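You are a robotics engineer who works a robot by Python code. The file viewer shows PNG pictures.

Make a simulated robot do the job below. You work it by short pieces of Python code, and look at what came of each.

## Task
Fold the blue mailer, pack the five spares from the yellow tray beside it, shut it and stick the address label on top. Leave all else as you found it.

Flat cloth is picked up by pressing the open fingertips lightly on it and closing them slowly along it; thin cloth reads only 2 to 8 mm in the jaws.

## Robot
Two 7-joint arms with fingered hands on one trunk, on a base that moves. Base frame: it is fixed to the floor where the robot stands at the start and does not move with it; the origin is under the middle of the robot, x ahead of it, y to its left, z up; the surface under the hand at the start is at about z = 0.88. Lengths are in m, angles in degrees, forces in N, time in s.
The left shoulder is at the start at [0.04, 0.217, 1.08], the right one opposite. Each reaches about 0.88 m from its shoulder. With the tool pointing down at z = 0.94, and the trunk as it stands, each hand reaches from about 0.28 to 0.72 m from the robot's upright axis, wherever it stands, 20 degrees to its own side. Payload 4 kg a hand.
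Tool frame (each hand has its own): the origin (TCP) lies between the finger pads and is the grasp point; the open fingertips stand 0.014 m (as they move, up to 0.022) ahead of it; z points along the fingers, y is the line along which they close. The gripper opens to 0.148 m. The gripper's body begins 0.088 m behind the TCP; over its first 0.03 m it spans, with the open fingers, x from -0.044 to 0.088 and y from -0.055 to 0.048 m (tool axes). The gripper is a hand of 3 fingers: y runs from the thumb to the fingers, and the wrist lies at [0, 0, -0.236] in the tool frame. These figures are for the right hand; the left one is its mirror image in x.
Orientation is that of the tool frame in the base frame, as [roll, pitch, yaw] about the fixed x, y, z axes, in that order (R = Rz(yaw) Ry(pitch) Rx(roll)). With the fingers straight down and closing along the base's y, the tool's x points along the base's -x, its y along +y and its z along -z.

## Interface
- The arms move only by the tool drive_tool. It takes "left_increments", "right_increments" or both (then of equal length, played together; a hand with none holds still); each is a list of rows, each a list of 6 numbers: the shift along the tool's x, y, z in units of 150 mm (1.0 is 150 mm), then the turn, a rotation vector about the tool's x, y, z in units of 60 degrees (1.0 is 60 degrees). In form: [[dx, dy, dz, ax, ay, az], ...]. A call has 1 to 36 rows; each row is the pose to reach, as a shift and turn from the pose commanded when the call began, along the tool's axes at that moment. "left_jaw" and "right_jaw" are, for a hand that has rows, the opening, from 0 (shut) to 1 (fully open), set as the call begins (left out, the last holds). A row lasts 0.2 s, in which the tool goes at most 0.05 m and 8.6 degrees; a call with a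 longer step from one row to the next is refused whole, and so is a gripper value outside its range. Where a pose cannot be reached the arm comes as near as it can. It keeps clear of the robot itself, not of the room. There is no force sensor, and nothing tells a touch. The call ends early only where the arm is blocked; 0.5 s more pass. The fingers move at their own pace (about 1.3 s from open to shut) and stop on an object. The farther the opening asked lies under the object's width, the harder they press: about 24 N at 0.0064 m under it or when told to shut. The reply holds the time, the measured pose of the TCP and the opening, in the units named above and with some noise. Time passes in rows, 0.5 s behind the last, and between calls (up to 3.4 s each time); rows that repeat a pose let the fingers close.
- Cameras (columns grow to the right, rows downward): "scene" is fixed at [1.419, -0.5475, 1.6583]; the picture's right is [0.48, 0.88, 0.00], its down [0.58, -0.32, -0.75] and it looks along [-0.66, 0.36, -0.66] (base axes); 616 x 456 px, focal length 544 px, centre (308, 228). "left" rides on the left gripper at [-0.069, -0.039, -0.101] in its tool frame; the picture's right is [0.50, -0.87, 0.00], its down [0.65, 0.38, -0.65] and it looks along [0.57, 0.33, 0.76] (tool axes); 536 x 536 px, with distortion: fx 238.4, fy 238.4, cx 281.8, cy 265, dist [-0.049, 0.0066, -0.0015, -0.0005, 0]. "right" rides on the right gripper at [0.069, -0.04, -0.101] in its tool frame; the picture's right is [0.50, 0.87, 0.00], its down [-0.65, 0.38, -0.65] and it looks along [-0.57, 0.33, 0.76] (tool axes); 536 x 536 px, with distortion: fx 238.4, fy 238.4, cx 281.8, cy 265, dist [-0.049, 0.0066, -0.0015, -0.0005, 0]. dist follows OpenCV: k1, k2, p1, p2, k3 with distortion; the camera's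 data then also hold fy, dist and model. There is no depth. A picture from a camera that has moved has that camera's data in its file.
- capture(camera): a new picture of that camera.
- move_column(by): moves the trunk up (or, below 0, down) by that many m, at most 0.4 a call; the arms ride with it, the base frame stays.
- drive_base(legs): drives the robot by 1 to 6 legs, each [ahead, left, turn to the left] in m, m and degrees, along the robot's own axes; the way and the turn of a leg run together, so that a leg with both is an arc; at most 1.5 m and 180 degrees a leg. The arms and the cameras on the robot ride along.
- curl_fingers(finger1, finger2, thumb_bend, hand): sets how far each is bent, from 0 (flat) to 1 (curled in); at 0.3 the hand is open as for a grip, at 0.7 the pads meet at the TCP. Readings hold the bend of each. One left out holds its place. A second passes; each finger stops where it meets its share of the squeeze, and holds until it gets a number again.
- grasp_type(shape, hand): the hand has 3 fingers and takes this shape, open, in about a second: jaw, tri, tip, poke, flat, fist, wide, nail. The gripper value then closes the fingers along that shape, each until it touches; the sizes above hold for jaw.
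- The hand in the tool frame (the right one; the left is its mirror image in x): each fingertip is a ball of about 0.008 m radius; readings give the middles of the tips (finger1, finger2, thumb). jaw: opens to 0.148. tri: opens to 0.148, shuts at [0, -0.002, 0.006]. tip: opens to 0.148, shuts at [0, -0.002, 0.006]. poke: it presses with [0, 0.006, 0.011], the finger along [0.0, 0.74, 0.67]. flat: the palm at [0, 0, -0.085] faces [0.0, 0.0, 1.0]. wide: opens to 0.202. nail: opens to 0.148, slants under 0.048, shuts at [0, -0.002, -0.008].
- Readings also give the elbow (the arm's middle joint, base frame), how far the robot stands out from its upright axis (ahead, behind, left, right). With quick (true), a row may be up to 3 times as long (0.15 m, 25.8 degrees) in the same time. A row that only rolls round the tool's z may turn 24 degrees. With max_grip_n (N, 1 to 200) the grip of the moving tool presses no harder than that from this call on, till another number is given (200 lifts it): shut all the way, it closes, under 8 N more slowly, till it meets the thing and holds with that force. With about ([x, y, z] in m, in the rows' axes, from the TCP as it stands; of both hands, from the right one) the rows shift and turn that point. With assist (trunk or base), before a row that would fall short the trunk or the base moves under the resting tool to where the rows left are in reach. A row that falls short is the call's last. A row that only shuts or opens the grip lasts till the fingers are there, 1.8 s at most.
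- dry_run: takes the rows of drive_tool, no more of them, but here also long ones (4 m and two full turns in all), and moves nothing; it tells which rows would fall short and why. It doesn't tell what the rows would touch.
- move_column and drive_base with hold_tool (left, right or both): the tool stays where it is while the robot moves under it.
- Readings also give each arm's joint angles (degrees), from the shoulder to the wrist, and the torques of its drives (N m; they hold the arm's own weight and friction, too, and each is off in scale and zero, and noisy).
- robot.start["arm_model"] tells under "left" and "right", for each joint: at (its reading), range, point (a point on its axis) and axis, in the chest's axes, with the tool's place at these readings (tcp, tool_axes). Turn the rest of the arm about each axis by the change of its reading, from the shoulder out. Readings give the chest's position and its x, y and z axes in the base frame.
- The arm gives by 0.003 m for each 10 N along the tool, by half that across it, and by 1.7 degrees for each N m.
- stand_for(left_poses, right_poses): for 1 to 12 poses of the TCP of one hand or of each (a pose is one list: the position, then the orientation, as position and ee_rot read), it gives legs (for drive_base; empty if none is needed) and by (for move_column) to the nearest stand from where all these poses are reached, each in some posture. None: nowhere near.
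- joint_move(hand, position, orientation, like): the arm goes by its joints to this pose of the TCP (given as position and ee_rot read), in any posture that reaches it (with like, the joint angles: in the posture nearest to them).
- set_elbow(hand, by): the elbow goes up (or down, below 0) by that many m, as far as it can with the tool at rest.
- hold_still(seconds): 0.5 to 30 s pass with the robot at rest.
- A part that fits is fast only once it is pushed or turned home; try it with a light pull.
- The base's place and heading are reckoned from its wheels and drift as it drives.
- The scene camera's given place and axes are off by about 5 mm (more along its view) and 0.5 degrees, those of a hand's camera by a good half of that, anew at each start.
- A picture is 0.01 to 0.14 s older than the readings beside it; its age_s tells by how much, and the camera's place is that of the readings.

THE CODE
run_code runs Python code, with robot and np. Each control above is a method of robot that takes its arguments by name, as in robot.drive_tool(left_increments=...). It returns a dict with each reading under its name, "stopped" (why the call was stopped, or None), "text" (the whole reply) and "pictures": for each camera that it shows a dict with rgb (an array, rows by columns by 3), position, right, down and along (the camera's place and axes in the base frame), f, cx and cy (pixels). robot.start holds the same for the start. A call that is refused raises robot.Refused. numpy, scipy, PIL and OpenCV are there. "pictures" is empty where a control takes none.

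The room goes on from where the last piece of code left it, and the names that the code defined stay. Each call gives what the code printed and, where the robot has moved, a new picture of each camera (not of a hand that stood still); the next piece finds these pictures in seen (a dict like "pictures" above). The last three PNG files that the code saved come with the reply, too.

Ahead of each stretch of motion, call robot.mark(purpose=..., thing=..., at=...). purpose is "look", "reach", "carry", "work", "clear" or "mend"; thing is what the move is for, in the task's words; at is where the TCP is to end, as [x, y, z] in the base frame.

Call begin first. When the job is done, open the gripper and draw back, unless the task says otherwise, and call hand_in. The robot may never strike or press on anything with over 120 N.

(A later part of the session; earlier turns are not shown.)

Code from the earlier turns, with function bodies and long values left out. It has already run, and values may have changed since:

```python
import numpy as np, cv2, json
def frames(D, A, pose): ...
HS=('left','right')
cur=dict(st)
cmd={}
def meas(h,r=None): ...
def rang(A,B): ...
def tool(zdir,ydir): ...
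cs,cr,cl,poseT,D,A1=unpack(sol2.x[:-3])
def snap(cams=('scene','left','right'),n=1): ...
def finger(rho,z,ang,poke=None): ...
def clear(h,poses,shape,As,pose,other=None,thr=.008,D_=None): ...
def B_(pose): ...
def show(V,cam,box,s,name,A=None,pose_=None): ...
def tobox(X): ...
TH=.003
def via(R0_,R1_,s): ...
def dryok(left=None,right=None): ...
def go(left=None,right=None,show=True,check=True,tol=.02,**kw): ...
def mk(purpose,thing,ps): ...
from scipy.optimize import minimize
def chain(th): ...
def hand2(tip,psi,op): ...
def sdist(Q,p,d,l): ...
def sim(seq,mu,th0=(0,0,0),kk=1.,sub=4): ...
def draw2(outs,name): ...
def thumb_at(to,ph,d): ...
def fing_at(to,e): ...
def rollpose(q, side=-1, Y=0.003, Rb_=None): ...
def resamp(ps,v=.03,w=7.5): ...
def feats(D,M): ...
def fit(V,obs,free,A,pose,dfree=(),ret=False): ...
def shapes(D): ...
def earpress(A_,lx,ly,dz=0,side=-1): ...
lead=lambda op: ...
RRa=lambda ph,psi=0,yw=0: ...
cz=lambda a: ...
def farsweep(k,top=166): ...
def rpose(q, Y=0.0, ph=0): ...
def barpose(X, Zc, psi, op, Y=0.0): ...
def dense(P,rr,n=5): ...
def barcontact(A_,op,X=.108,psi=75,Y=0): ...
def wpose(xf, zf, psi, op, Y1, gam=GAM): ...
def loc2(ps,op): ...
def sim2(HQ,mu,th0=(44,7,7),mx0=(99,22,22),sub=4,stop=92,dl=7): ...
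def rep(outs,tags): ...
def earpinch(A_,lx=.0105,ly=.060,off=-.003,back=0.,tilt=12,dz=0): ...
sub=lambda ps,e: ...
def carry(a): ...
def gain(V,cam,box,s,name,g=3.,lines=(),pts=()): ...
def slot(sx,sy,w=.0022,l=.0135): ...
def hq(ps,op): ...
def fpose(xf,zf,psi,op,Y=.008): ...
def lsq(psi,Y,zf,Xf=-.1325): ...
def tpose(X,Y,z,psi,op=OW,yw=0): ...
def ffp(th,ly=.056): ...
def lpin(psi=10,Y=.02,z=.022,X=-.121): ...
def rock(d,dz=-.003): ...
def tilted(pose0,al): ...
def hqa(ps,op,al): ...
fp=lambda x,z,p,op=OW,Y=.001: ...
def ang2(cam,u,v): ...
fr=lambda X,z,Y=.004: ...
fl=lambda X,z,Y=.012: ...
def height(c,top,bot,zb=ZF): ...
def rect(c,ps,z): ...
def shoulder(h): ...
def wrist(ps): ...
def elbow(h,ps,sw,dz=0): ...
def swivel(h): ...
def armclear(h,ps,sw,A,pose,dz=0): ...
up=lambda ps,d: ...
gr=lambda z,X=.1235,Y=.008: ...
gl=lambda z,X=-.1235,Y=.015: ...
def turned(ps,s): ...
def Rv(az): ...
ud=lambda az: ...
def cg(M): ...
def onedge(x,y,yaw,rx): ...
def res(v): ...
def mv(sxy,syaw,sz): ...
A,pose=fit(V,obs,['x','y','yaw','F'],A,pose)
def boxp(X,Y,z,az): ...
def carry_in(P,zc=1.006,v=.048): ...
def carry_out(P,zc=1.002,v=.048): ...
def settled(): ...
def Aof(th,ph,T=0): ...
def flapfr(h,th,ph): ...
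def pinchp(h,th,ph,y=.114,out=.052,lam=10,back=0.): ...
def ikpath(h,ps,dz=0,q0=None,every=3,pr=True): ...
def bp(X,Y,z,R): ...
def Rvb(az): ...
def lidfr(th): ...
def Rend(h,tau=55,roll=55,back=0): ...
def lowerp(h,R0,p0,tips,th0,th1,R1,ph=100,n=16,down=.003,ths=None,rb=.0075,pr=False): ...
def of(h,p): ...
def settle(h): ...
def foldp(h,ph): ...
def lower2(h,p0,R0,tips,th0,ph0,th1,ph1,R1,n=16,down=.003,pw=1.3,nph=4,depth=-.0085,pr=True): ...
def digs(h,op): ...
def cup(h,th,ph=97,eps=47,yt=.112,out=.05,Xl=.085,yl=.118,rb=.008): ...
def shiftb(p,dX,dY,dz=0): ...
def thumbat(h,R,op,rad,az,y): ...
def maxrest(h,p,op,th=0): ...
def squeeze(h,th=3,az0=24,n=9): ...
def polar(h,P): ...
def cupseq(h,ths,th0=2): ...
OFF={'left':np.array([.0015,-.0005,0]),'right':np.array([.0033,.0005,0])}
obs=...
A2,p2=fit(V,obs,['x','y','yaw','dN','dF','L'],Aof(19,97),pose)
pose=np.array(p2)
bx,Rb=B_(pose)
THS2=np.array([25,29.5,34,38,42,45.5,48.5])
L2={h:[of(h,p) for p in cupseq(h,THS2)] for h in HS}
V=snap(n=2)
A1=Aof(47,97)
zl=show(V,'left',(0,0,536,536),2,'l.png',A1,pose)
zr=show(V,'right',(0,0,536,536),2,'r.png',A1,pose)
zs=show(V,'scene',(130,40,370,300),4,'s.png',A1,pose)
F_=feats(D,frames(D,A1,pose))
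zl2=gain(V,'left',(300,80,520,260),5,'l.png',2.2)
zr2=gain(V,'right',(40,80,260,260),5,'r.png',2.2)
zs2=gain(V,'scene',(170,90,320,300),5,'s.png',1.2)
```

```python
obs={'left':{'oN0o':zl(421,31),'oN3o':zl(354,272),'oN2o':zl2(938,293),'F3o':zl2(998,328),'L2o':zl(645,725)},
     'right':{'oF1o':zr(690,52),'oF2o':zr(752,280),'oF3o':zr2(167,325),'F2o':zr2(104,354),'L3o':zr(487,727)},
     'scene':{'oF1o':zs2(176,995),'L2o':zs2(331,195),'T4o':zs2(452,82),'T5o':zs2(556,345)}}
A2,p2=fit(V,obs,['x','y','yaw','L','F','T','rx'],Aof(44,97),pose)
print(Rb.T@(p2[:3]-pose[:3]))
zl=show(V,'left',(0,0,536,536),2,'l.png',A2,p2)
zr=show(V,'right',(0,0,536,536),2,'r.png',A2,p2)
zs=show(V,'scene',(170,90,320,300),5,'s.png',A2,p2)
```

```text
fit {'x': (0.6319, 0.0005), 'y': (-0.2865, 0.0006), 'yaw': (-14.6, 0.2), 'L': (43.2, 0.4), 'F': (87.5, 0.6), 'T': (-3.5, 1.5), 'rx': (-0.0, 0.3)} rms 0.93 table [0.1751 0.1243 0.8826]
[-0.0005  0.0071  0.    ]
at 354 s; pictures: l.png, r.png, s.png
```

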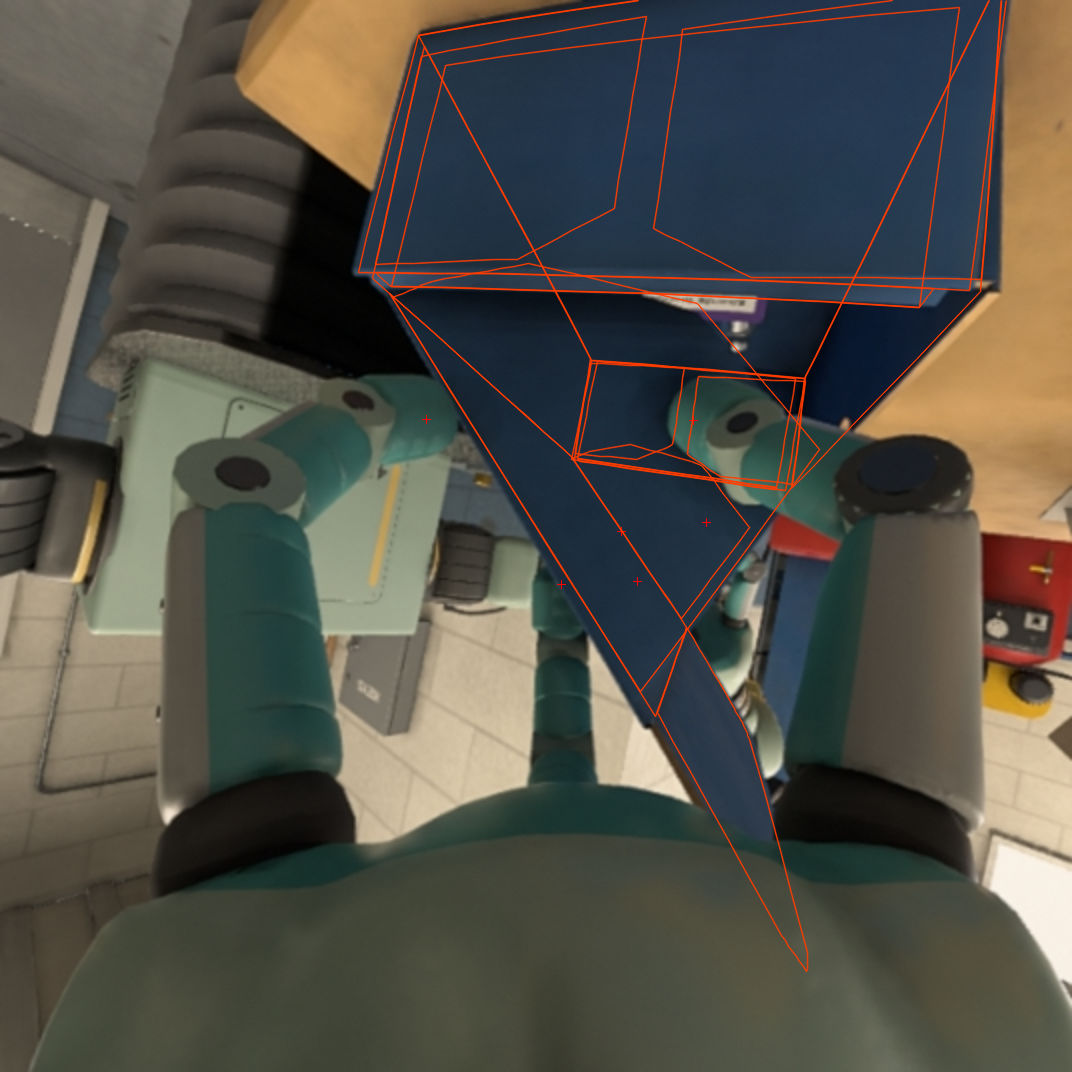

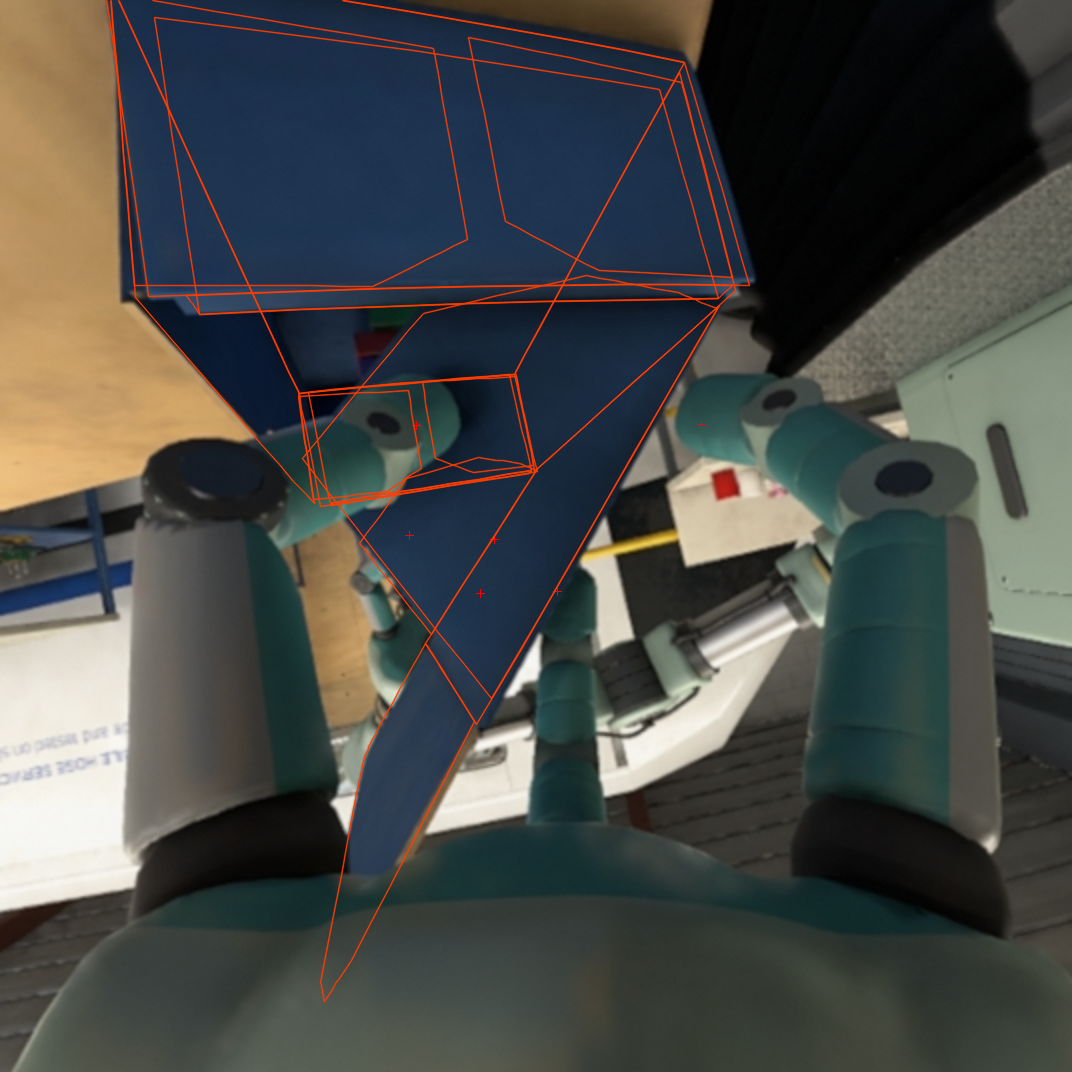

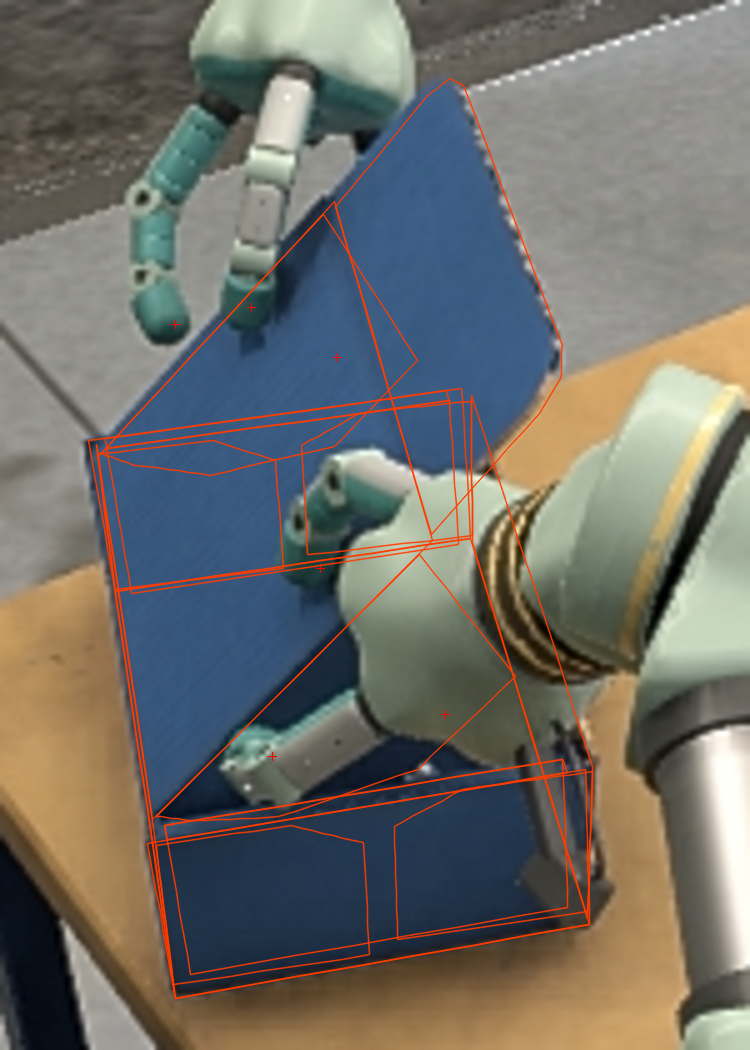

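```python
pose=np.array(p2);bx,Rb=B_(pose);YAW=pose[3];A['F']=87.5
for op in (0,.2,.436,.7,1): print(op,np.round(np.array(finger(.008+.074*op,.006,0))[:,[0,2,3]],4).tolist())
zz=show(V,'scene',(185,110,250,170),14,'s.png')
print([tobox(shoulder(h)) for h in HS])
```

```text
0 [[0.0385, -0.0752, 0.0095], [0.0389, -0.0654, 0.0095], [0.0394, -0.0556, 0.0095], [0.0398, -0.0458, 0.0095], [0.0403, -0.0361, 0.0095], [0.0338, -0.0276, 0.0095], [0.0274, -0.0192, 0.0095], [0.0209, -0.0108, 0.0095], [0.0145, -0.0024, 0.0095], [0.008, 0.006, 0.0095]]
0.2 [[0.0408, -0.0756, 0.0095], [0.0437, -0.0662, 0.0095], [0.0465, -0.0569, 0.0095], [0.0494, -0.0475, 0.0095], [0.0522, -0.0381, 0.0095], [0.0463, -0.0293, 0.0095], [0.0404, -0.0205, 0.0095], [0.0346, -0.0116, 0.0095], [0.0287, -0.0028, 0.0095], [0.0228, 0.006, 0.0095]]
0.436 [[0.0428, -0.0765, 0.0095], [0.0476, -0.0679, 0.0095], [0.0524, -0.0594, 0.0095], [0.0572, -0.0508, 0.0095], [0.0621, -0.0423, 0.0095], [0.0577, -0.0326, 0.0095], [0.0533, -0.023, 0.0095], [0.049, -0.0133, 0.0095], [0.0446, -0.0037, 0.0095], [0.0403, 0.006, 0.0095]]
0.7 [[0.044, -0.0773, 0.0095], [0.05, -0.0695, 0.0095], [0.0561, -0.0618, 0.0095], [0.0621, -0.0541, 0.0095], [0.0681, -0.0463, 0.0095], [0.0664, -0.0359, 0.0095], [0.0648, -0.0254, 0.0095], [0.0631, -0.0149, 0.0095], [0.0615, -0.0045, 0.0095], [0.0598, 0.006, 0.0095]]
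1 [[0.0435, -0.0769, 0.0095], [0.0489, -0.0687, 0.0095], [0.0544, -0.0606, 0.0095], [0.0598, -0.0524, 0.0095], [0.0653, -0.0443, 0.0095], [0.0686, -0.0342, 0.0095], [0.072, -0.0242, 0.0095], [0.0753, -0.0141, 0.0095], [0.0787, -0.0041, 0.0095], [0.082, 0.006, 0.0095]]
[array([-0.066 , -0.4502,  0.2018]), array([ 0.3304, -0.2796,  0.2014])]
at 354 s; pictures: s.png
```

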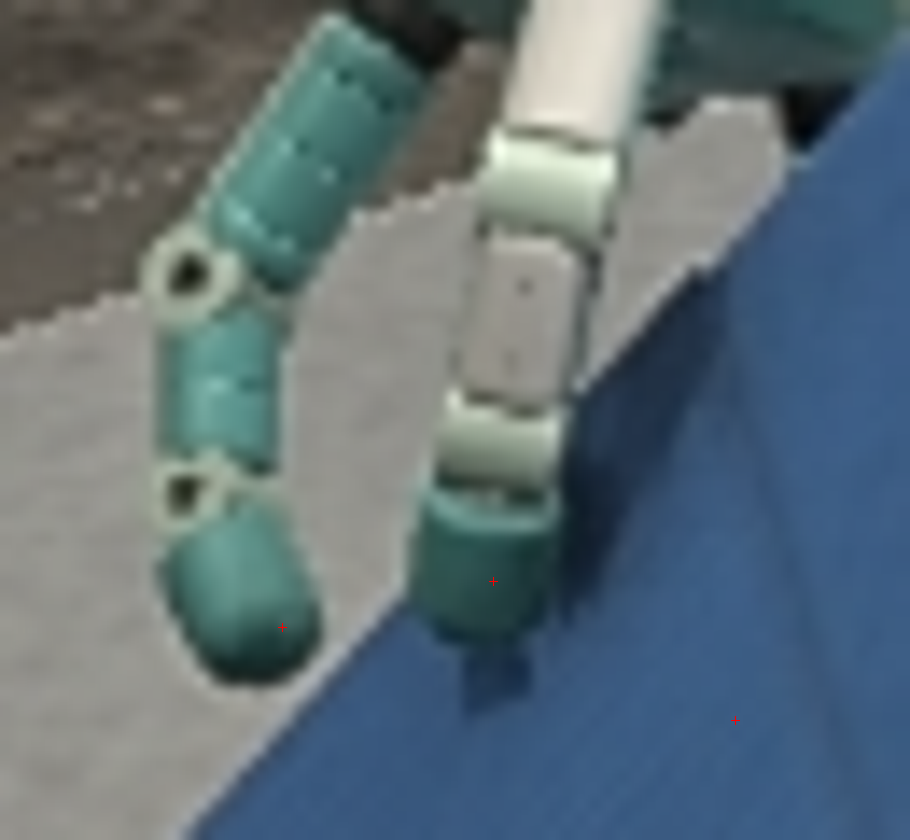

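```python
H0=np.array([-0.0771,0.0825])   # lid hinge (Y,z), inner face
def linkpts(rho=.0403,proj_=.5):
    P=np.array([[rho,.006],[rho+.02*np.sin(np.radians(42)),.006-.02*np.cos(np.radians(42))],[.062,-.042],[.038,-.085]])
    Q=np.concatenate([np.linspace(P[0],P[1],11)[:-1],np.linspace(P[1],P[2],12)[:-1],np.linspace(P[2],P[3],10)]);Q[:,0]*=proj_;return Q
LP=linkpts()
def handYZ(T,psi):   # psi>0: wrist toward the robot
    s,c=np.sin(np.radians(psi)),np.cos(np.radians(psi));ax=np.array([s,-c]);near=np.array([-c,-s])
    return np.array(T)+LP[:,:1]*near+LP[:,1:]*ax
def geo(th,ph):
    d1=np.array([np.sin(th),np.cos(th)]);d2=np.array([np.sin(th+ph),np.cos(th+ph)]);n1=np.array([-d1[1],d1[0]]);n2=np.array([-d2[1],d2[0]])
    J=H0+.153*d1;return (H0+.0015*n1,d1,.153),(J+.0015*n2,d2,.077)
def segd(Q,o,d,l):
    u=(Q-o)@d;w=(Q-o)@np.array([-d[1],d[0]]);uc=np.clip(u,0,l);return np.hypot(u-uc,w)*np.where((u==uc)&(w<0),-1,1),u
RB=.0085+.0015
def place(th,ph,psi,r):
    """TCP so that the ball lies r along the tuck and the finger just touches it"""
    (_,_,_),(o,d,l)=geo(np.radians(th),np.radians(ph));n=np.array([-d[1],d[0]]);Q0=handYZ((0,0),psi);T=o+r*d+.04*n-Q0[0]
    for i in range(400):
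        sd,_=segd(Q0+T,o,d,l);g=sd.min()-RB
        if abs(g)<2e-5:break
        T=T-n*g*.7
    return T
def simT(seq,mu=.5,kt=1.,ff=.15,err=(0,0),sub=4,th0=45.,ph0=-3.,mx=(47,0)):
    K=np.array([.0056,.0053*kt])*57.3;x=np.radians([th0,ph0]);mxx=np.radians(mx).astype(float);out=[];anch=[];FT=np.array([[.0850,.0795]])
    for a,b in zip([seq[0]]+seq[:-1],seq):
        for s in np.linspace(0,1,sub+1)[1:]:
            q=np.array(a)*(1-s)+np.array(b)*s;Q=handYZ(q[:2]+err,q[2]);x0=.5*np.maximum(0,mxx-np.radians(22));xp=x.copy()
            def tang(x,j,i,nrm,ul):
                o,d,l=geo(*x)[j];return (Q[i]-(o+ul*d))@np.array([nrm[1],-nrm[0]])
            def E(x,ret=False):
                e=.5*np.sum(K*(x-x0)**2)+np.sum((K*np.radians(5)+[ff,0])*np.sqrt((x-xp)**2+1e-7))-.03*x[0];cs=[];G=geo(*x)
                for j in(0,1):
                    sd,u=segd(Q,*G[j]);i=np.argmin(sd);pen=RB-sd[i]
                    if pen>0:
                        e+=.5*2500*pen**2
                        if ret:
                            ul=np.clip(u[i],0,G[j][2]);v=Q[i]-(G[j][0]+ul*G[j][1]);v/=np.linalg.norm(v);cs.append((j,i,v,ul,2500*pen,tang(x,j,i,v,ul)))
                for (j,i,v,ul,N,t0) in anch: e+=mu*N*np.sqrt((tang(x,j,i,v,ul)-t0)**2+1e-9)
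                o,d,l=G[1];uu=np.clip((FT[0]-o)@d,0,l);dd=np.linalg.norm(FT[0]-o-uu*d);e+=.5*5000*max(0,.003-dd)**2
                return cs if ret else e
            x=minimize(E,x,method='Nelder-Mead',options=dict(xatol=1e-4,fatol=1e-9,initial_simplex=x+np.r_[np.zeros((1,2)),np.eye(2)*.01])).x
            anch=E(x,True);mxx=np.maximum(mxx,x)
        o,d,l=geo(*x)[1];out.append((*np.degrees(x),(Q[0]-o)@d,sum(c[4] for c in anch),*(o+l*d)))
    return np.array(out)
KEY=[(45,-6,28,.092),(45,8,28,.092),(45,25,26,.091),(46,45,22,.090),(46,62,16,.088),(46,69,12,.075),(46,72,8,.06),(46,76,4,.048),(48,92,-4,.046),(52,108,-12,.046),(58,111,-18,.046),(64,109,-21,.046),(69,106,-22,.046)]
def keyseq(KEY,n=2):
    K_=np.array(KEY,float);t=np.linspace(0,len(K_)-1,(len(K_)-1)*n+1);Ki=np.stack([np.interp(t,np.arange(len(K_)),K_[:,j]) for j in range(4)],1)
    return [np.r_[place(*k),k[2]] for k in Ki]
seq=keyseq(KEY,1);print(np.round(seq,3))
np.set_printoptions(linewidth=170)
for kw in (dict(),dict(ff=.03,kt=1.3),dict(ff=.3,kt=.8),dict(mu=.35),dict(err=(.003,.003)),dict(err=(-.003,-.003)),dict(err=(.003,-.003))):
    o=simT(seq,sub=10,**kw);print(kw);print(' th',o[:,0].round(0),'\n ph',o[:,1].round(0),'\n r ',(o[:,2]*1000).round(0),'N',o[:,3].max().round(1),'tip',o[-1,4:].round(3))
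```

```text
[[  0.057   0.237  28.   ]
 [  0.104   0.263  28.   ]
 [  0.133   0.234  26.   ]
 [  0.139   0.203  22.   ]
 [  0.136   0.179  16.   ]
 [  0.124   0.178  12.   ]
 [  0.11    0.18    8.   ]
 [  0.099   0.18    4.   ]
 [  0.096   0.162  -4.   ]
 [  0.091   0.139 -12.   ]
 [  0.094   0.12  -18.   ]
 [  0.098   0.104 -21.   ]
 [  0.102   0.091 -22.   ]]
{}
 th [45. 45. 47. 47. 47. 42. 36. 32. 38. 57. 67. 73. 78.] 
 ph [ -3.   8.  21.  42.  60.  72.  82.  89.  98. 102. 103. 102.  97.] 
 r  [31. 81. 89. 88. 86. 85. 85. 84. 72. 35. 22. 22. 22.] N 20.6 tip [0.081 0.037]
{'ff': 0.03, 'kt': 1.3}
 th [44. 46. 54. 61. 67. 66. 64. 62. 67. 73. 80. 86. 90.] 
 ph [-2.  5.  7. 10. 10. 10.  9.  8.  8.  5.  5.  4.  4.] 
 r  [30. 81. 85. 74. 60. 47. 36. 27. 15.  3.  0.  2.  5.] N 2.2 tip [0.153 0.078]
{'ff': 0.3, 'kt': 0.8}
 th [45. 45. 45. 45. 45. 41. 36. 31. 38. 57. 67. 73. 78.] 
 ph [ -3.   8.  24.  45.  62.  72.  82.  89.  98. 104. 106. 104.  99.] 
 r  [31. 81. 91. 92. 91. 88. 87. 87. 72. 34. 21. 22. 22.] N 17.6 tip [0.078 0.038]
{'mu': 0.35}
 th [45. 45. 46. 46. 46. 41. 36. 32. 38. 57. 67. 73. 78.] 
 ph [ -3.   8.  23.  44.  61.  72.  82.  89.  98. 103. 103. 102.  97.] 
 r  [31. 81. 90. 90. 89. 87. 86. 86. 72. 34. 22. 22. 22.] N 20.5 tip [0.081 0.038]
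{'err': (0.003, 0.003)}
 th [45. 45. 45. 42. 39. 33. 27. 25. 35. 51. 60. 66. 71.] 
 ph [ -3.   7.  10.  12.  27.  36.  43.  51.  95. 100. 101. 100.  97.] 
 r  [35. 85. 91. 80. 82. 81. 80. 81. 81. 49. 40. 39. 39.] N 9.0 tip [0.085 0.057]
{'err': (-0.003, -0.003)}
 th [45. 45. 51. 56. 62. 62. 63. 63. 67. 74. 81. 87. 91.] 
 ph [-3.  9. 18. 27. 27. 27. 19. 10. 10.  7.  7.  7. -0.] 
 r  [26. 76. 81. 72. 57. 44. 31. 22. 10. -2. -4. -2.  2.] N 8.9 tip [0.153 0.08 ]
{'err': (0.003, -0.003)}
 th [45. 45. 47. 47. 47. 42. 36. 32. 39. 55. 64. 70. 75.] 
 ph [  1.  10.  22.  43.  60.  71.  81.  88.  97. 101. 102. 100.  96.] 
 r  [30. 81. 91. 91. 91. 90. 89. 88. 75. 42. 34. 33. 33.] N 10.7 tip [0.084 0.045]
at 354 s; pictures: none, as the robot has not moved
```

```python
def holdL(th,lam=50,X0=-.04,yl=.068,op=.6,rb=.008,ph=89):
    """left thumb on the lid at yl, finger1 on the back wall as high as the span allows"""
    L=lidfr(th);Pt=(L@[-X0,yl,-(TH+rb),1])[:3];d=(.008+.074*op)*np.sqrt(3)
    Mb=frames(D,Aof(th,ph),pose)['B'];ys=np.linspace(.02,.095,301);Pb=np.array([(Mb@[-X0,y,-(TH+rb),1])[:3] for y in ys])
    P1=Pb[np.argmin(np.abs(np.linalg.norm(Pb-Pt,axis=1)-d))];u=(Pt-P1)/np.linalg.norm(Pt-P1);ex=Rb[:,0];f=np.cross(u,ex)
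    if f[2]>0:f=-f
    l=np.radians(lam);ax=f*np.cos(l)+ex*np.sin(l);idle=ex*np.cos(l)-f*np.sin(l)
    c=(Pt+P1)/2+.5*d/np.sqrt(3)*idle;R=tool(ax,-(Pt-c));p=c-.006*ax
    assert np.linalg.norm(p+R@digs('left',op)[0]-P1)<2e-3,np.linalg.norm(p+R@digs('left',op)[0]-P1)
    return (p,R)
for th in (45,52,60,68):
    p=holdL(th);print(th,[tobox(p[0]+p[1]@d).round(3) for d in digs('left',.6)],np.linalg.norm(wrist(p)-shoulder('left')).round(3),rang(cmd['left'][1],p[1]).round(0))
    clear('left',[p],.6,Aof(th,89),pose,thr=.012)
HL=holdL(45);nL=-lidfr(45)[:3,2]
a=cmd['left'];a0=(a[0]-OFF['left'],a[1])
wl=[a0,(*shiftb(a0,-.012,0,0),.008),(shiftb(a0,-.03,-.035,.035)[0],via(a[1],HL[1],.3)),(shiftb(HL,-.085,-.03,.035)[0],via(a[1],HL[1],.8)),(shiftb(HL,-.03,-.022,.018)[0],HL[1]),(shiftb(HL,-.005,-.008,.005)[0],HL[1],.02)]
pl_=resamp(wl,v=.028,w=8)
print(len(pl_),dryok(pl_+[HL]+[holdL(t) for t in (52,60,68)],None)[1][:200])
clear('left',pl_,.6,Aof(45,89,-3),pose,other=('right',cmd['right'],.436),thr=.01)
```

```text
45 [array([-0.04 , -0.089,  0.064]), array([ 0.011, -0.112,  0.136]), array([-0.04 , -0.037,  0.138])] 0.282 68.0
   left ('thumb', 'L') min -1.5 mm at 0 rows 0 - 0
   left ('fingers', 'B') min -1.5 mm at 0 rows 0 - 0
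52 [array([-0.04 , -0.089,  0.064]), array([ 0.011, -0.106,  0.137]), array([-0.04 , -0.03 ,  0.133])] 0.293 63.0
   left ('thumb', 'L') min -1.5 mm at 0 rows 0 - 0
   left ('fingers', 'B') min -1.5 mm at 0 rows 0 - 0
60 [array([-0.04 , -0.089,  0.063]), array([ 0.011, -0.098,  0.138]), array([-0.04 , -0.024,  0.126])] 0.307 58.0
   left ('thumb', 'L') min -1.5 mm at 0 rows 0 - 0
   left ('fingers', 'B') min -1.5 mm at 0 rows 0 - 0
68 [array([-0.04 , -0.089,  0.061]), array([ 0.011, -0.091,  0.137]), array([-0.04 , -0.018,  0.118])] 0.321 53.0
   left ('thumb', 'L') min -1.5 mm at 0 rows 0 - 0
   left ('fingers', 'B') min -1.5 mm at 0 rows 0 - 0
12 every row is in reach
left fingertips at the last pose, as now bent (base frame): [[0.575, -0.357, 0.954], [0.612, -0.369, 1.011], [0.589, -0.305, 0.997]]
   left ('thumb', 'dN') min -0.2 mm at 0 rows 0 - 1
   left ('fingers', 'L') min 4.1 mm at 0 rows 0 - 0
   left ('thumb', 'L') min 7.7 mm at 11 rows 11 - 11
   left ('fingers', 'B') min 6.7 mm at 11 rows 11 - 11
at 354 s; pictures: scene
```

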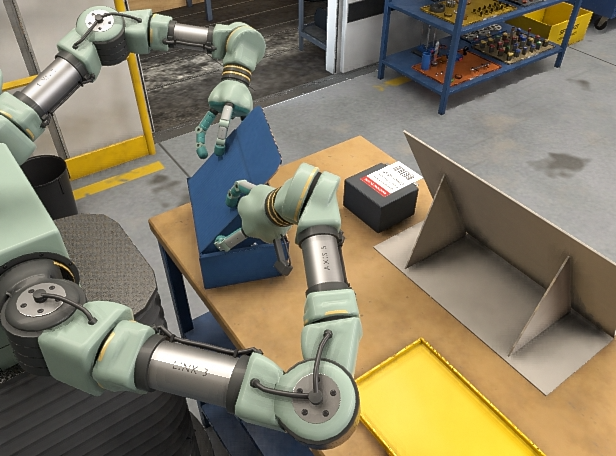

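```python
mk('reach','back wall and lid of the mailer (to steady it)',HL)
r0=cmd['right']
go(left=[of('left',p) for p in pl_],right=[shiftb(r0,.0045,0,0)]+[shiftb(r0,.007,0,0)]*(len(pl_)-1),left_jaw=.6)
V=snap(n=2);A1=Aof(45,89,-3)
zl=show(V,'left',(0,0,536,536),2,'l.png',A1,pose)
zr=show(V,'right',(0,0,536,536),2,'r.png',A1,pose)
zs=show(V,'scene',(150,90,320,300),5,'s.png',A1,pose)
for h in HS: print(h,tobox(settle(h)),[tobox(settle(h)+meas(h)[1]@d).round(4) for d in np.array(cur[h+'_fingertips'])])
```

```text
left [ 0.5792 -0.3668  1.0015] [-127.1, -52.3, -39.2] err mm [ 0.3 -0.6 -1.1] deg [ 0.  -0.  -0.2] gap 0.0898 bend [0.46, 0.46, 0.46] 
   q [127.2, 53.7, -136.7, 143.2, -65.7, -5.0, 38.2] tau [11.9, -4.37, 4.72, -1.22, -0.09, -0.84, 0.01] elb [0.143, -0.5504, 1.2119]
right [ 0.7506 -0.3188  1.0238] [141.2, 29.4, -40.8] err mm [-4.1 -0.7  0.5] deg [0.2 0.3 0.1] gap 0.0635 bend [0.53, 0.53, 0.53] 
   q [85.6, 59.6, -63.9, 119.2, -77.3, 85.9, 75.4] tau [9.65, 1.66, 6.07, -0.3, 0.04, -0.42, 0.11] elb [1.1478, -0.3911, 1.0855]
t 357.3 chest [0.6715, -0.7082, 1.0865]
left [-0.0321 -0.0907  0.1189] [array([-0.044 , -0.0976,  0.068 ]), array([ 0.0063, -0.1209,  0.1398]), array([-0.0452, -0.0454,  0.1427])]
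right [ 0.1231 -0.0012  0.1422] [array([ 0.1461, -0.0344,  0.1318]), array([ 0.0908, -0.0056,  0.1656]), array([0.1219, 0.0293, 0.116 ])]
at 357 s; pictures: scene, right, left, l.png, r.png, s.png
```

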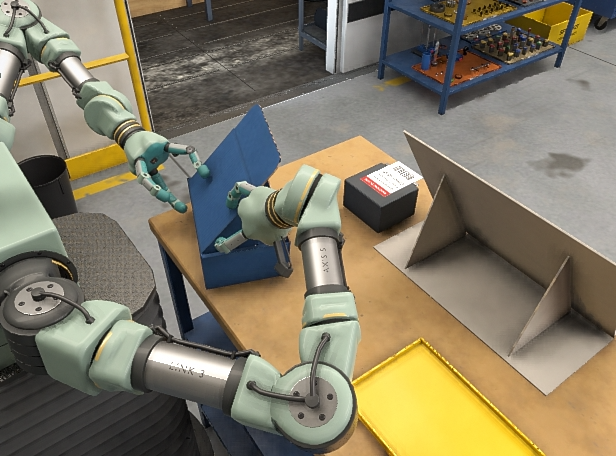

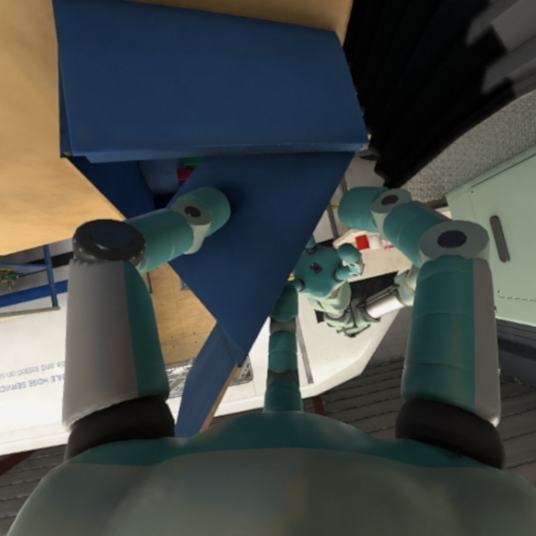

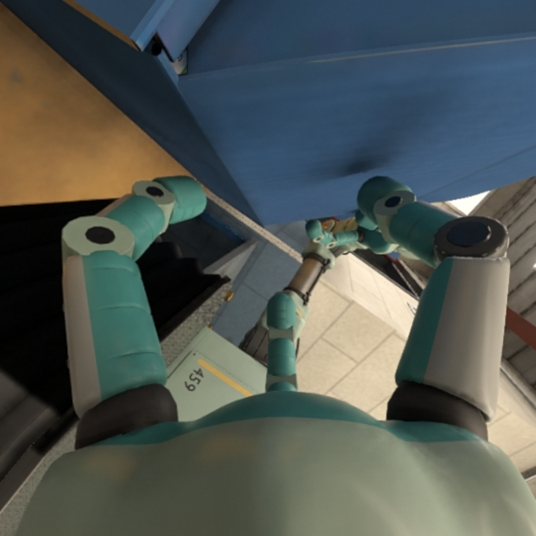

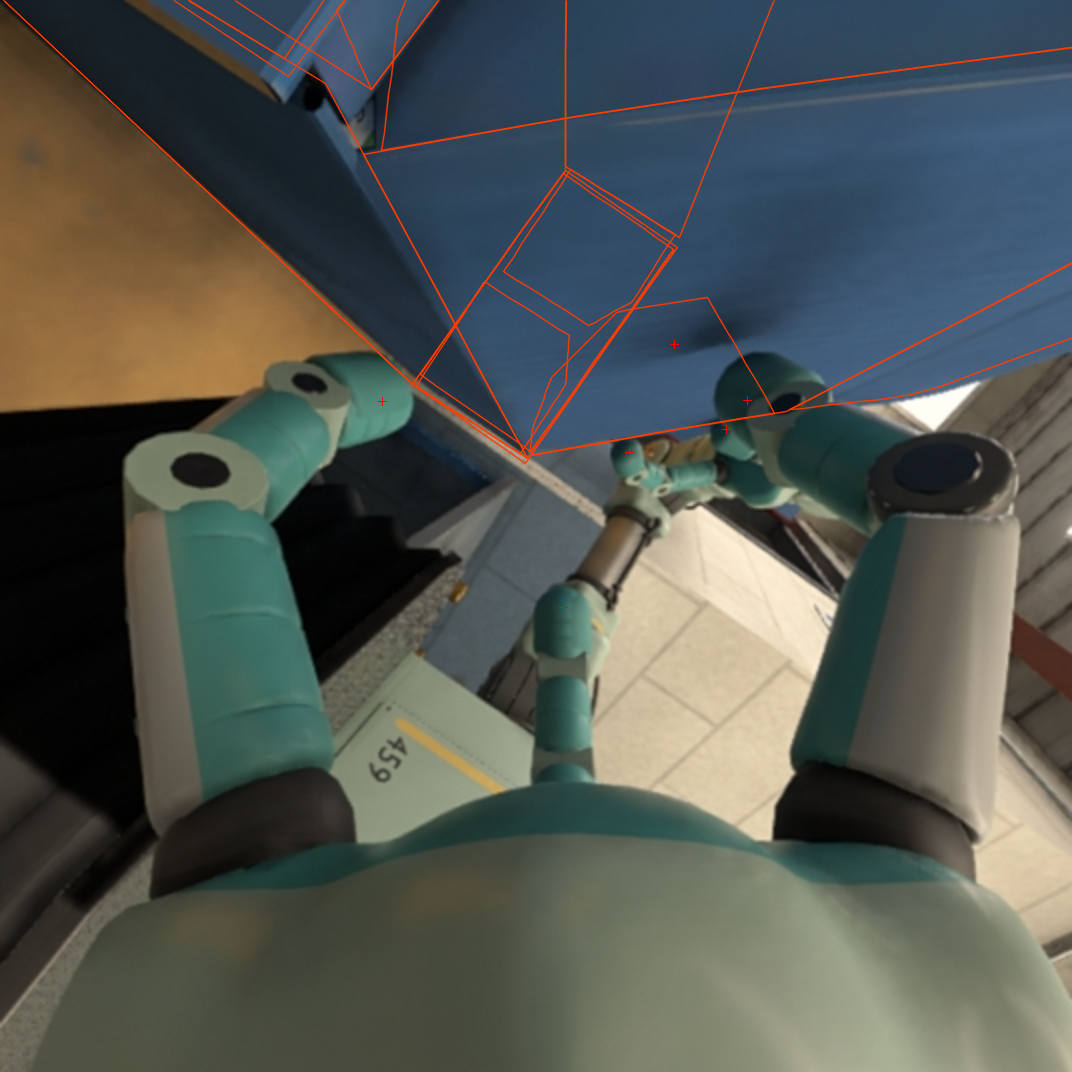

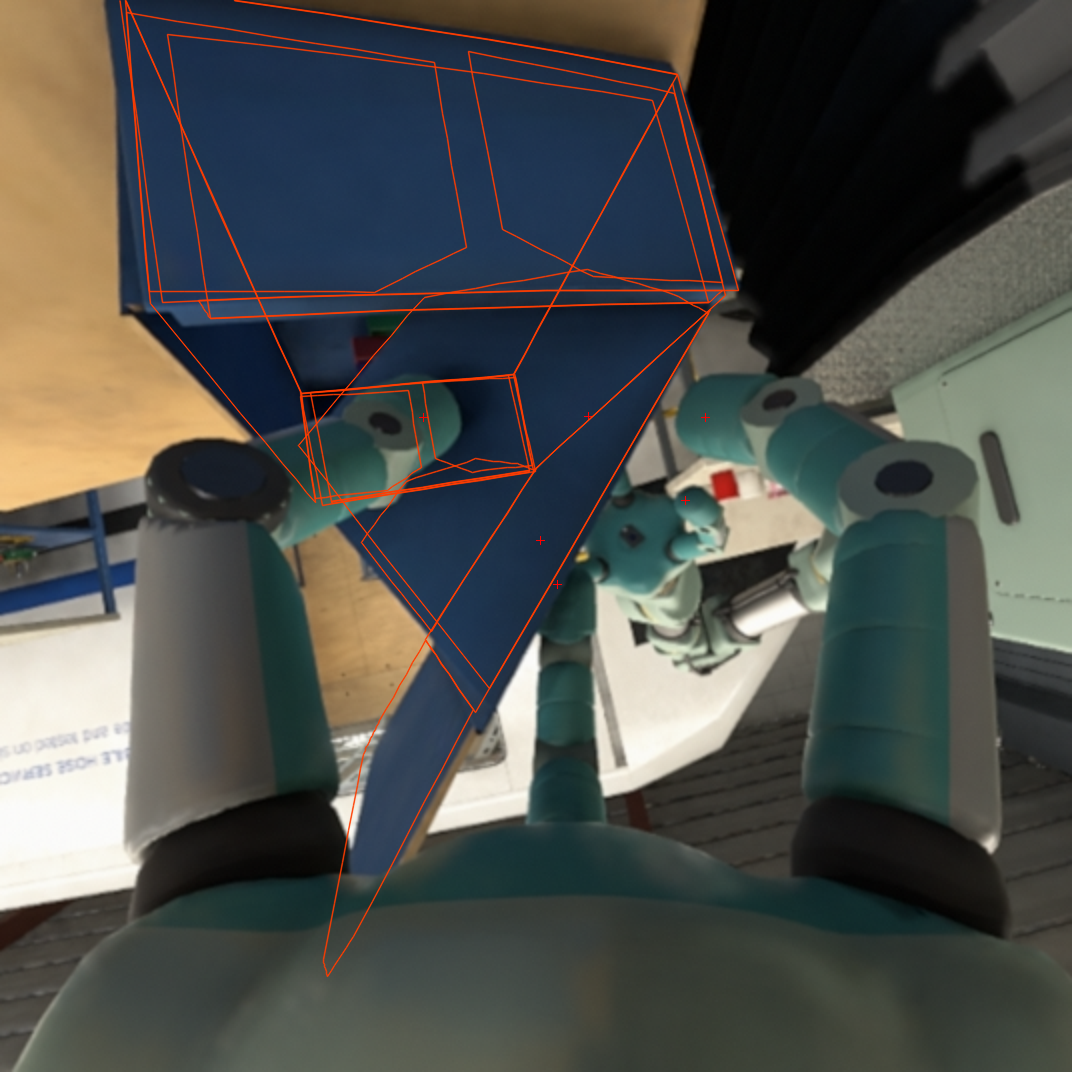

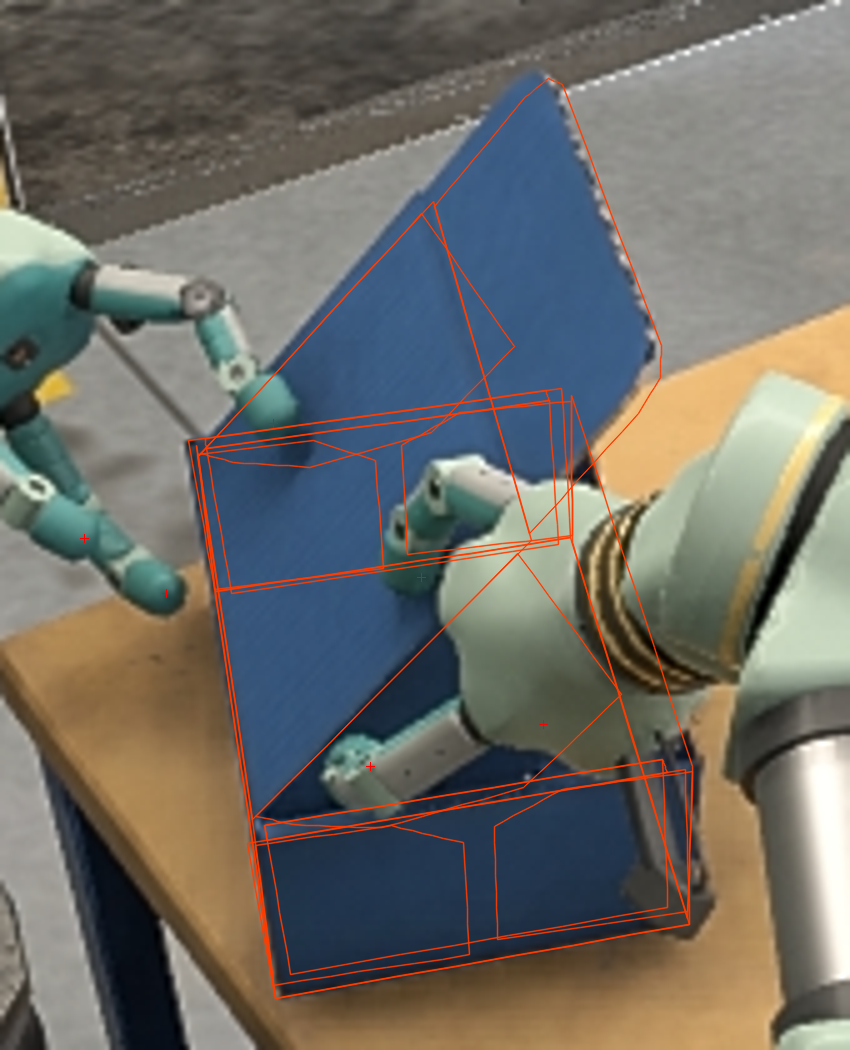

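```python
obs={'right':{'oF1o':zr(672,64),'oF2o':zr(735,286),'oF3o':zr(148,305),'F2o':zr(120,314),'L3o':zr(484,731)},
     'left':{'oF1o':zl(412,388),'oN3o':zl(283,100),'oF2o':zl(526,457)},
     'scene':{'oF1o':zs(280,997),'L2o':zs(420,190),'T4o':zs(540,72),'T5o':zs(655,335)}}
A2,p2=fit(V,obs,['x','y','yaw','L','F','T'],Aof(44,89,-3),pose)
print(Rb.T@(p2[:3]-pose[:3]))
def simT(seq,mu=.5,kt=1.,ff=.15,err=(0,0),sub=10,th0=46.,ph0=-3.,mx=(47,0),ks=5.5):
    K=np.array([.0056,.0053*kt])*57.3;x=np.radians([th0,ph0]);mxx=np.radians(mx).astype(float);out=[];anch=[];FT=np.array([[.0850,.0795]])
    for a,b in zip([seq[0]]+seq[:-1],seq):
        for s in np.linspace(0,1,sub+1)[1:]:
            q=np.array(a)*(1-s)+np.array(b)*s;Q=handYZ(q[:2]+err,q[2]);x0=.5*np.maximum(0,mxx-np.radians(22));xp=x.copy();stop=np.radians(q[3])
            def tang(x,j,i,nrm,ul):
                o,d,l=geo(*x)[j];return (Q[i]-(o+ul*d))@np.array([nrm[1],-nrm[0]])
            def E(x,ret=False):
                e=.5*np.sum(K*(x-x0)**2)+np.sum((K*np.radians(5)+[ff,0])*np.sqrt((x-xp)**2+1e-7))-.03*x[0]+.5*ks*max(0,stop-x[0])**2;cs=[];G=geo(*x)
                for j in(0,1):
                    sd,u=segd(Q,*G[j]);i=np.argmin(np.abs(sd));pen=RB-sd[i]
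                    if pen>0 and sd[i]>-RB:
                        e+=.5*1500*pen**2
                        if ret:
                            ul=np.clip(u[i],0,G[j][2]);v=Q[i]-(G[j][0]+ul*G[j][1]);v/=np.linalg.norm(v);cs.append((j,i,v,ul,1500*pen,tang(x,j,i,v,ul)))
                for (j,i,v,ul,N,t0) in anch: e+=mu*N*np.sqrt((tang(x,j,i,v,ul)-t0)**2+1e-9)
                o,d,l=G[1];uu=np.clip((FT[0]-o)@d,0,l);dd=np.linalg.norm(FT[0]-o-uu*d);e+=.5*5000*max(0,.003-dd)**2
                return cs if ret else e
            for it in range(2):
                x=minimize(E,x,method='Nelder-Mead',options=dict(xatol=1e-4,fatol=1e-9,initial_simplex=x+np.r_[np.zeros((1,2)),np.eye(2)*.005])).x
                if it==0 and anch:
                    nw=E(x,True);anch=[(*c[:4],.5*(c[4]+(sum(n[4] for n in nw if n[0]==c[0]))),c[5]) for c in anch]
            anch=E(x,True);mxx=np.maximum(mxx,x)
        o,d,l=geo(*x)[1];out.append((*np.degrees(x),(Q[0]-o)@d,sum(c[4] for c in anch),*(o+l*d),ks*max(0,stop-x[0])/.068))
    return np.array(out)
def hook(th,ph,psi,k):
    """TCP so that the tuck's free edge lies on the back of the end link, k m up from the ball's middle"""
    (_,_,_),(o,d,l)=geo(np.radians(th),np.radians(ph));Q0=handYZ((0,0),psi);t=(Q0[10]-Q0[0])/np.linalg.norm(Q0[10]-Q0[0]);n=np.array([t[1],-t[0]])
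    return o+l*d+RB*n-(Q0[0]+k*t)
def face(th,ph,psi,r):
    (_,_,_),(o,d,l)=geo(np.radians(th),np.radians(ph));Q0=handYZ((0,0),psi);n=np.array([-d[1],d[0]]);return o+r*d+RB*n-Q0[0]
def mkseq(KEY): return [np.r_[(hook if m=='h' else face)(th,ph,psi,k),psi,st] for m,th,ph,psi,k,st in KEY]
KEY=[('h',46,-14,28,.006,46),('h',46,-2,28,.007,46),('h',46,12,27,.009,46),('h',46,26,25,.011,46),('h',46,40,22,.011,46),('h',46,54,19,.011,46),('h',46,68,16,.009,46),('h',46,80,12,.004,46),
     ('f',46,89,6,.072,46),('f',46,96,0,.060,47),('f',47,103,-6,.048,48),('f',50,110,-12,.045,51),('f',56,112,-17,.045,57),('f',62,110,-21,.045,63),('f',68,106,-23,.045,69)]
seq=mkseq(KEY);print(np.round(seq,3))
for kw in (dict(),dict(ff=.03,kt=1.3),dict(ff=.3,kt=.8),dict(mu=.35),dict(err=(.004,.004)),dict(err=(-.004,-.004)),dict(err=(.004,-.004)),dict(err=(-.004,.004))):
    o=simT(seq,sub=12,**kw);print(kw);print(' th',o[:,0].round(0),'\n ph',o[:,1].round(0),'\n r ',(o[:,2]*1000).round(0),'N',o[:,3].max().round(1),'stop',o[:,6].max().round(1),'tip',o[-1,4:6].round(3))
```

```text
fit {'x': (0.6303, 0.0007), 'y': (-0.2862, 0.0007), 'yaw': (-13.2, 0.3), 'L': (41.8, 0.5), 'F': (86.5, 0.7), 'T': (-1.2, 1.9)} rms 1.25 table [0.1735 0.1248 0.8826]
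[-0.0017 -0.0001  0.    ]
[[  0.098   0.274  28.     46.   ]
 [  0.112   0.264  28.     46.   ]
 [  0.126   0.248  27.     46.   ]
 [  0.136   0.228  25.     46.   ]
 [  0.141   0.208  22.     46.   ]
 [  0.141   0.188  19.     46.   ]
 [  0.135   0.17   16.     46.   ]
 [  0.125   0.157  12.     46.   ]
 [  0.111   0.154   6.     46.   ]
 [  0.099   0.155   0.     47.   ]
 [  0.089   0.155  -6.     48.   ]
 [  0.087   0.144 -12.     51.   ]
 [  0.091   0.126 -17.     57.   ]
 [  0.097   0.11  -21.     63.   ]
 [  0.102   0.094 -23.     69.   ]]
{}
 th [46. 46. 46. 47. 47. 47. 46. 44. 42. 43. 43. 45. 52. 58. 64.] 
 ph [ -3.  -1.  11.  23.  37.  51.  66.  78.  89.  95. 100. 106. 107. 106. 103.] 
 r  [86. 88. 89. 91. 91. 91. 90. 89. 82. 69. 59. 58. 57. 56. 56.] N 6.5 stop 7.9 tip [0.079 0.074]
{'ff': 0.03, 'kt': 1.3}
 th [45. 45. 47. 50. 49. 47. 46. 45. 41. 44. 44. 46. 52. 59. 65.] 
 ph [ -3.  -0.   7.  15.  31.  49.  64.  78.  88.  94.  99. 104. 106. 105. 102.] 
 r  [86. 88. 89. 87. 87. 89. 89. 88. 85. 67. 58. 57. 56. 55. 55.] N 8.5 stop 7.1 tip [0.081 0.073]
{'ff': 0.3, 'kt': 0.8}
 th [46. 46. 46. 46. 46. 46. 46. 45. 45. 45. 45. 47. 53. 60. 66.] 
 ph [ -3.  -2.  10.  24.  38.  53.  66.  78.  88.  94. 100. 106. 107. 106. 103.] 
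 r  [86. 88. 89. 91. 92. 92. 91. 86. 75. 63. 54. 53. 53. 52. 52.] N 5.6 stop 5.4 tip [0.079 0.07 ]
{'mu': 0.35}
 th [46. 46. 46. 46. 46. 46. 46. 45. 44. 44. 45. 47. 53. 59. 66.] 
 ph [ -3.  -2.   9.  24.  37.  51.  66.  78.  89.  94.  99. 105. 107. 106. 102.] 
 r  [86. 88. 89. 91. 92. 92. 91. 87. 77. 65. 55. 54. 53. 53. 53.] N 6.9 stop 5.9 tip [0.08  0.071]
{'err': (0.004, 0.004)}
 th [46. 46. 45. 45. 45. 45. 45. 45. 46. 48. 46. 47. 53. 59. 65.] 
 ph [-3. -3. -3. -2. -2. -2. -2. -2. 13. 49. 73. 81. 84. 82. 79.] 
 r  [91. 93. 91. 84. 73. 58. 41. 25. 34. 49. 52. 53. 53. 53. 53.] N 13.2 stop 6.3 tip [0.108 0.087]
{'err': (-0.004, -0.004)}
 th [46. 46. 47. 50. 51. 51. 52. 52. 51. 47. 45. 47. 54. 60. 66.] 
 ph [ -3.   8.  19.  25.  38.  50.  64.  75.  85.  97. 105. 110. 112. 111. 107.] 
 r  [80. 82. 83. 82. 80. 77. 74. 68. 58. 57. 56. 55. 54. 54. 54.] N 7.0 stop 5.5 tip [0.074 0.068]
{'err': (0.004, -0.004)}
 th [46. 46. 46. 46. 46. 46. 44. 43. 39. 36. 42. 45. 52. 58. 64.] 
 ph [ -2.   1.  11.  21.  34.  49.  64.  77.  87.  93. 101. 105. 106. 104. 101.] 
 r  [86. 88. 90. 93. 95. 97. 98. 98. 97. 94. 67. 64. 63. 62. 61.] N 10.5 stop 15.9 tip [0.082 0.075]
{'err': (-0.004, 0.004)}
 th [46. 46. 46. 46. 46. 46. 45. 44. 43. 43. 43. 46. 52. 58. 64.] 
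 ph [ -3.  -3.   9.  23.  36.  52.  67.  79.  90.  95. 101. 107. 109. 109. 106.] 
 r  [86. 88. 88. 89. 88. 88. 87. 84. 75. 63. 53. 52. 51. 51. 50.] N 7.3 stop 7.8 tip [0.076 0.073]
at 357 s; pictures: none, as the robot has not moved
```

```python
pose=np.array([.631,-.2863,.8826,-13.7]);bx,Rb=B_(pose);YAW=pose[3];A['F']=87
KEY=[('h',46,-14,34,.003,46),('h',46,-2,34,.003,46),('h',46,12,32,.005,46),('h',46,26,29,.007,46),('h',46,40,25,.008,46),('h',46,54,21,.008,46),('h',46,68,17,.006,46),('h',46,80,12,.002,46),
     ('f',46,90,6,.069,46),('f',46,98,0,.057,47),('f',47,106,-6,.046,48),('f',50,114,-12,.043,51),('f',56,116,-17,.043,58),('f',62,113,-21,.043,64),('f',68,108,-23,.043,70)]
seq=mkseq(KEY)
for kw in (dict(),dict(ff=.03,kt=1.3),dict(err=(.004,.004)),dict(err=(-.004,-.004)),dict(err=(.004,-.004))):
    o=simT(seq,sub=10,**kw);print(kw);print(' th',o[:,0].round(0),'\n ph',o[:,1].round(0),'\n r ',(o[:,2]*1000).round(0),'N',o[:,3].max().round(1),'stop',o[:,6].max().round(1),'tip',o[-1,4:6].round(3))
XT=-.025
def tuckp(q): 
    s,c=np.sin(np.radians(q[2])),np.cos(np.radians(q[2]));return (bx(XT,q[0],q[1]),tool(Rb@[0,s,-c],Rb@[0,-c,-s]))
TK=[tuckp(q) for q in seq];a=(cmd['right'][0]-OFF['right'],cmd['right'][1]);HT=up(TK[0],.004)
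wr=[a,(*shiftb(a,.012,-.004,.005),.012),(shiftb(a,.035,.0,.03)[0],via(a[1],HT[1],.1)),(bx(.165,.045,.24),via(a[1],HT[1],.4)),(bx(.09,.085,.305),via(a[1],HT[1],.8)),(bx(0,.095,.297),HT[1]),(*HT,.025)]
pr_=resamp(wr,v=.04,w=8)
print(len(pr_),rang(a[1],HT[1]),dryok(None,pr_+TK)[1][:200])
clear('right',pr_,.436,Aof(45,89,-2),pose,other=('left',holdL(46),.6),thr=.01)
clear('right',TK,.436,[Aof(k[1],89,max(k[2],-2)) for k in KEY],pose,other=('left',holdL(46),.6),thr=.01)
print(dryok([of('left',holdL(t)) for t in (46,52,60,70)],None)[1][:200])
```

```text
{}
 th [46. 46. 46. 47. 47. 47. 47. 45. 43. 43. 43. 46. 52. 58. 64.] 
 ph [ -3.  -2.  11.  22.  36.  50.  65.  78.  90.  96. 102. 108. 110. 108. 104.] 
 r  [86. 87. 88. 88. 88. 87. 85. 84. 76. 64. 56. 55. 54. 54. 53.] N 6.9 stop 8.4 tip [0.078 0.073]
{'ff': 0.03, 'kt': 1.3}
 th [45. 45. 48. 50. 50. 49. 48. 46. 42. 44. 43. 45. 52. 58. 64.] 
 ph [ -3.  -0.   7.  14.  29.  48.  63.  77.  90.  95. 101. 107. 108. 107. 103.] 
 r  [86. 87. 88. 85. 84. 84. 83. 82. 80. 64. 57. 56. 55. 55. 54.] N 8.8 stop 8.9 tip [0.079 0.074]
{'err': (0.004, 0.004)}
 th [46. 46. 45. 45. 45. 45. 45. 45. 45. 47. 46. 48. 53. 59. 65.] 
 ph [-3. -3. -3. -3. -2. -2. -2. -2. 21. 53. 64. 74. 77. 74. 70.] 
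 r  [91. 93. 91. 84. 73. 58. 41. 26. 40. 50. 45. 47. 48. 47. 46.] N 13.0 stop 6.8 tip [0.117 0.093]
{'err': (-0.004, -0.004)}
 th [46. 46. 46. 49. 50. 56. 62. 66. 70. 70. 69. 71. 78. 84. 90.] 
 ph [-3.  5. 17. 24. 36. 37. 37. 36. 23. 13. 12. 12. 11. 11. 11.] 
 r  [80. 81. 82. 80. 78. 67. 53. 37. 18.  6. -2. -8. -9. -7. -3.] N 3.4 stop 0.4 tip [0.152 0.071]
{'err': (0.004, -0.004)}
 th [46. 46. 46. 47. 48. 48. 48. 46. 43. 43. 43. 45. 52. 58. 64.] 
 ph [ -3.   2.  13.  23.  36.  50.  64.  77.  89.  97. 102. 107. 108. 106. 102.] 
 r  [85. 87. 90. 90. 90. 90. 88. 87. 83. 71. 63. 62. 61. 60. 59.] N 6.0 stop 8.9 tip [0.081 0.075]
13 75.52499414246657 every row is in reach
right fingertips at the last pose, as now bent (base frame): [[0.656, -0.212, 0.981], [0.588, -0.195, 0.98], [0.635, -0.15, 0.957]]
   right ('thumb', 'dF') min 8.9 mm at 0 rows 0 - 0
   right ('fingers', 'L') min 2.2 mm at 0 rows 0 - 0
   right ('fingers', 'dF') min 8.0 mm at 0 rows 0 - 0
   right ('fingers', 'T') min 7.2 mm at 12 rows 12 - 12
   right ('fingers', 'T') min -1.0 mm at 8 rows 0 - 14
   right ('fingers', 'F') min 8.3 mm at 14 rows 14 - 14
every row is in reach
left fingertips at the last pose, as now bent (base frame): [[0.572, -0.363, 0.944], [0.621, -0.377, 1.019], [0.589, -0.292, 0.999]]
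at 357 s; pictures: scene
```

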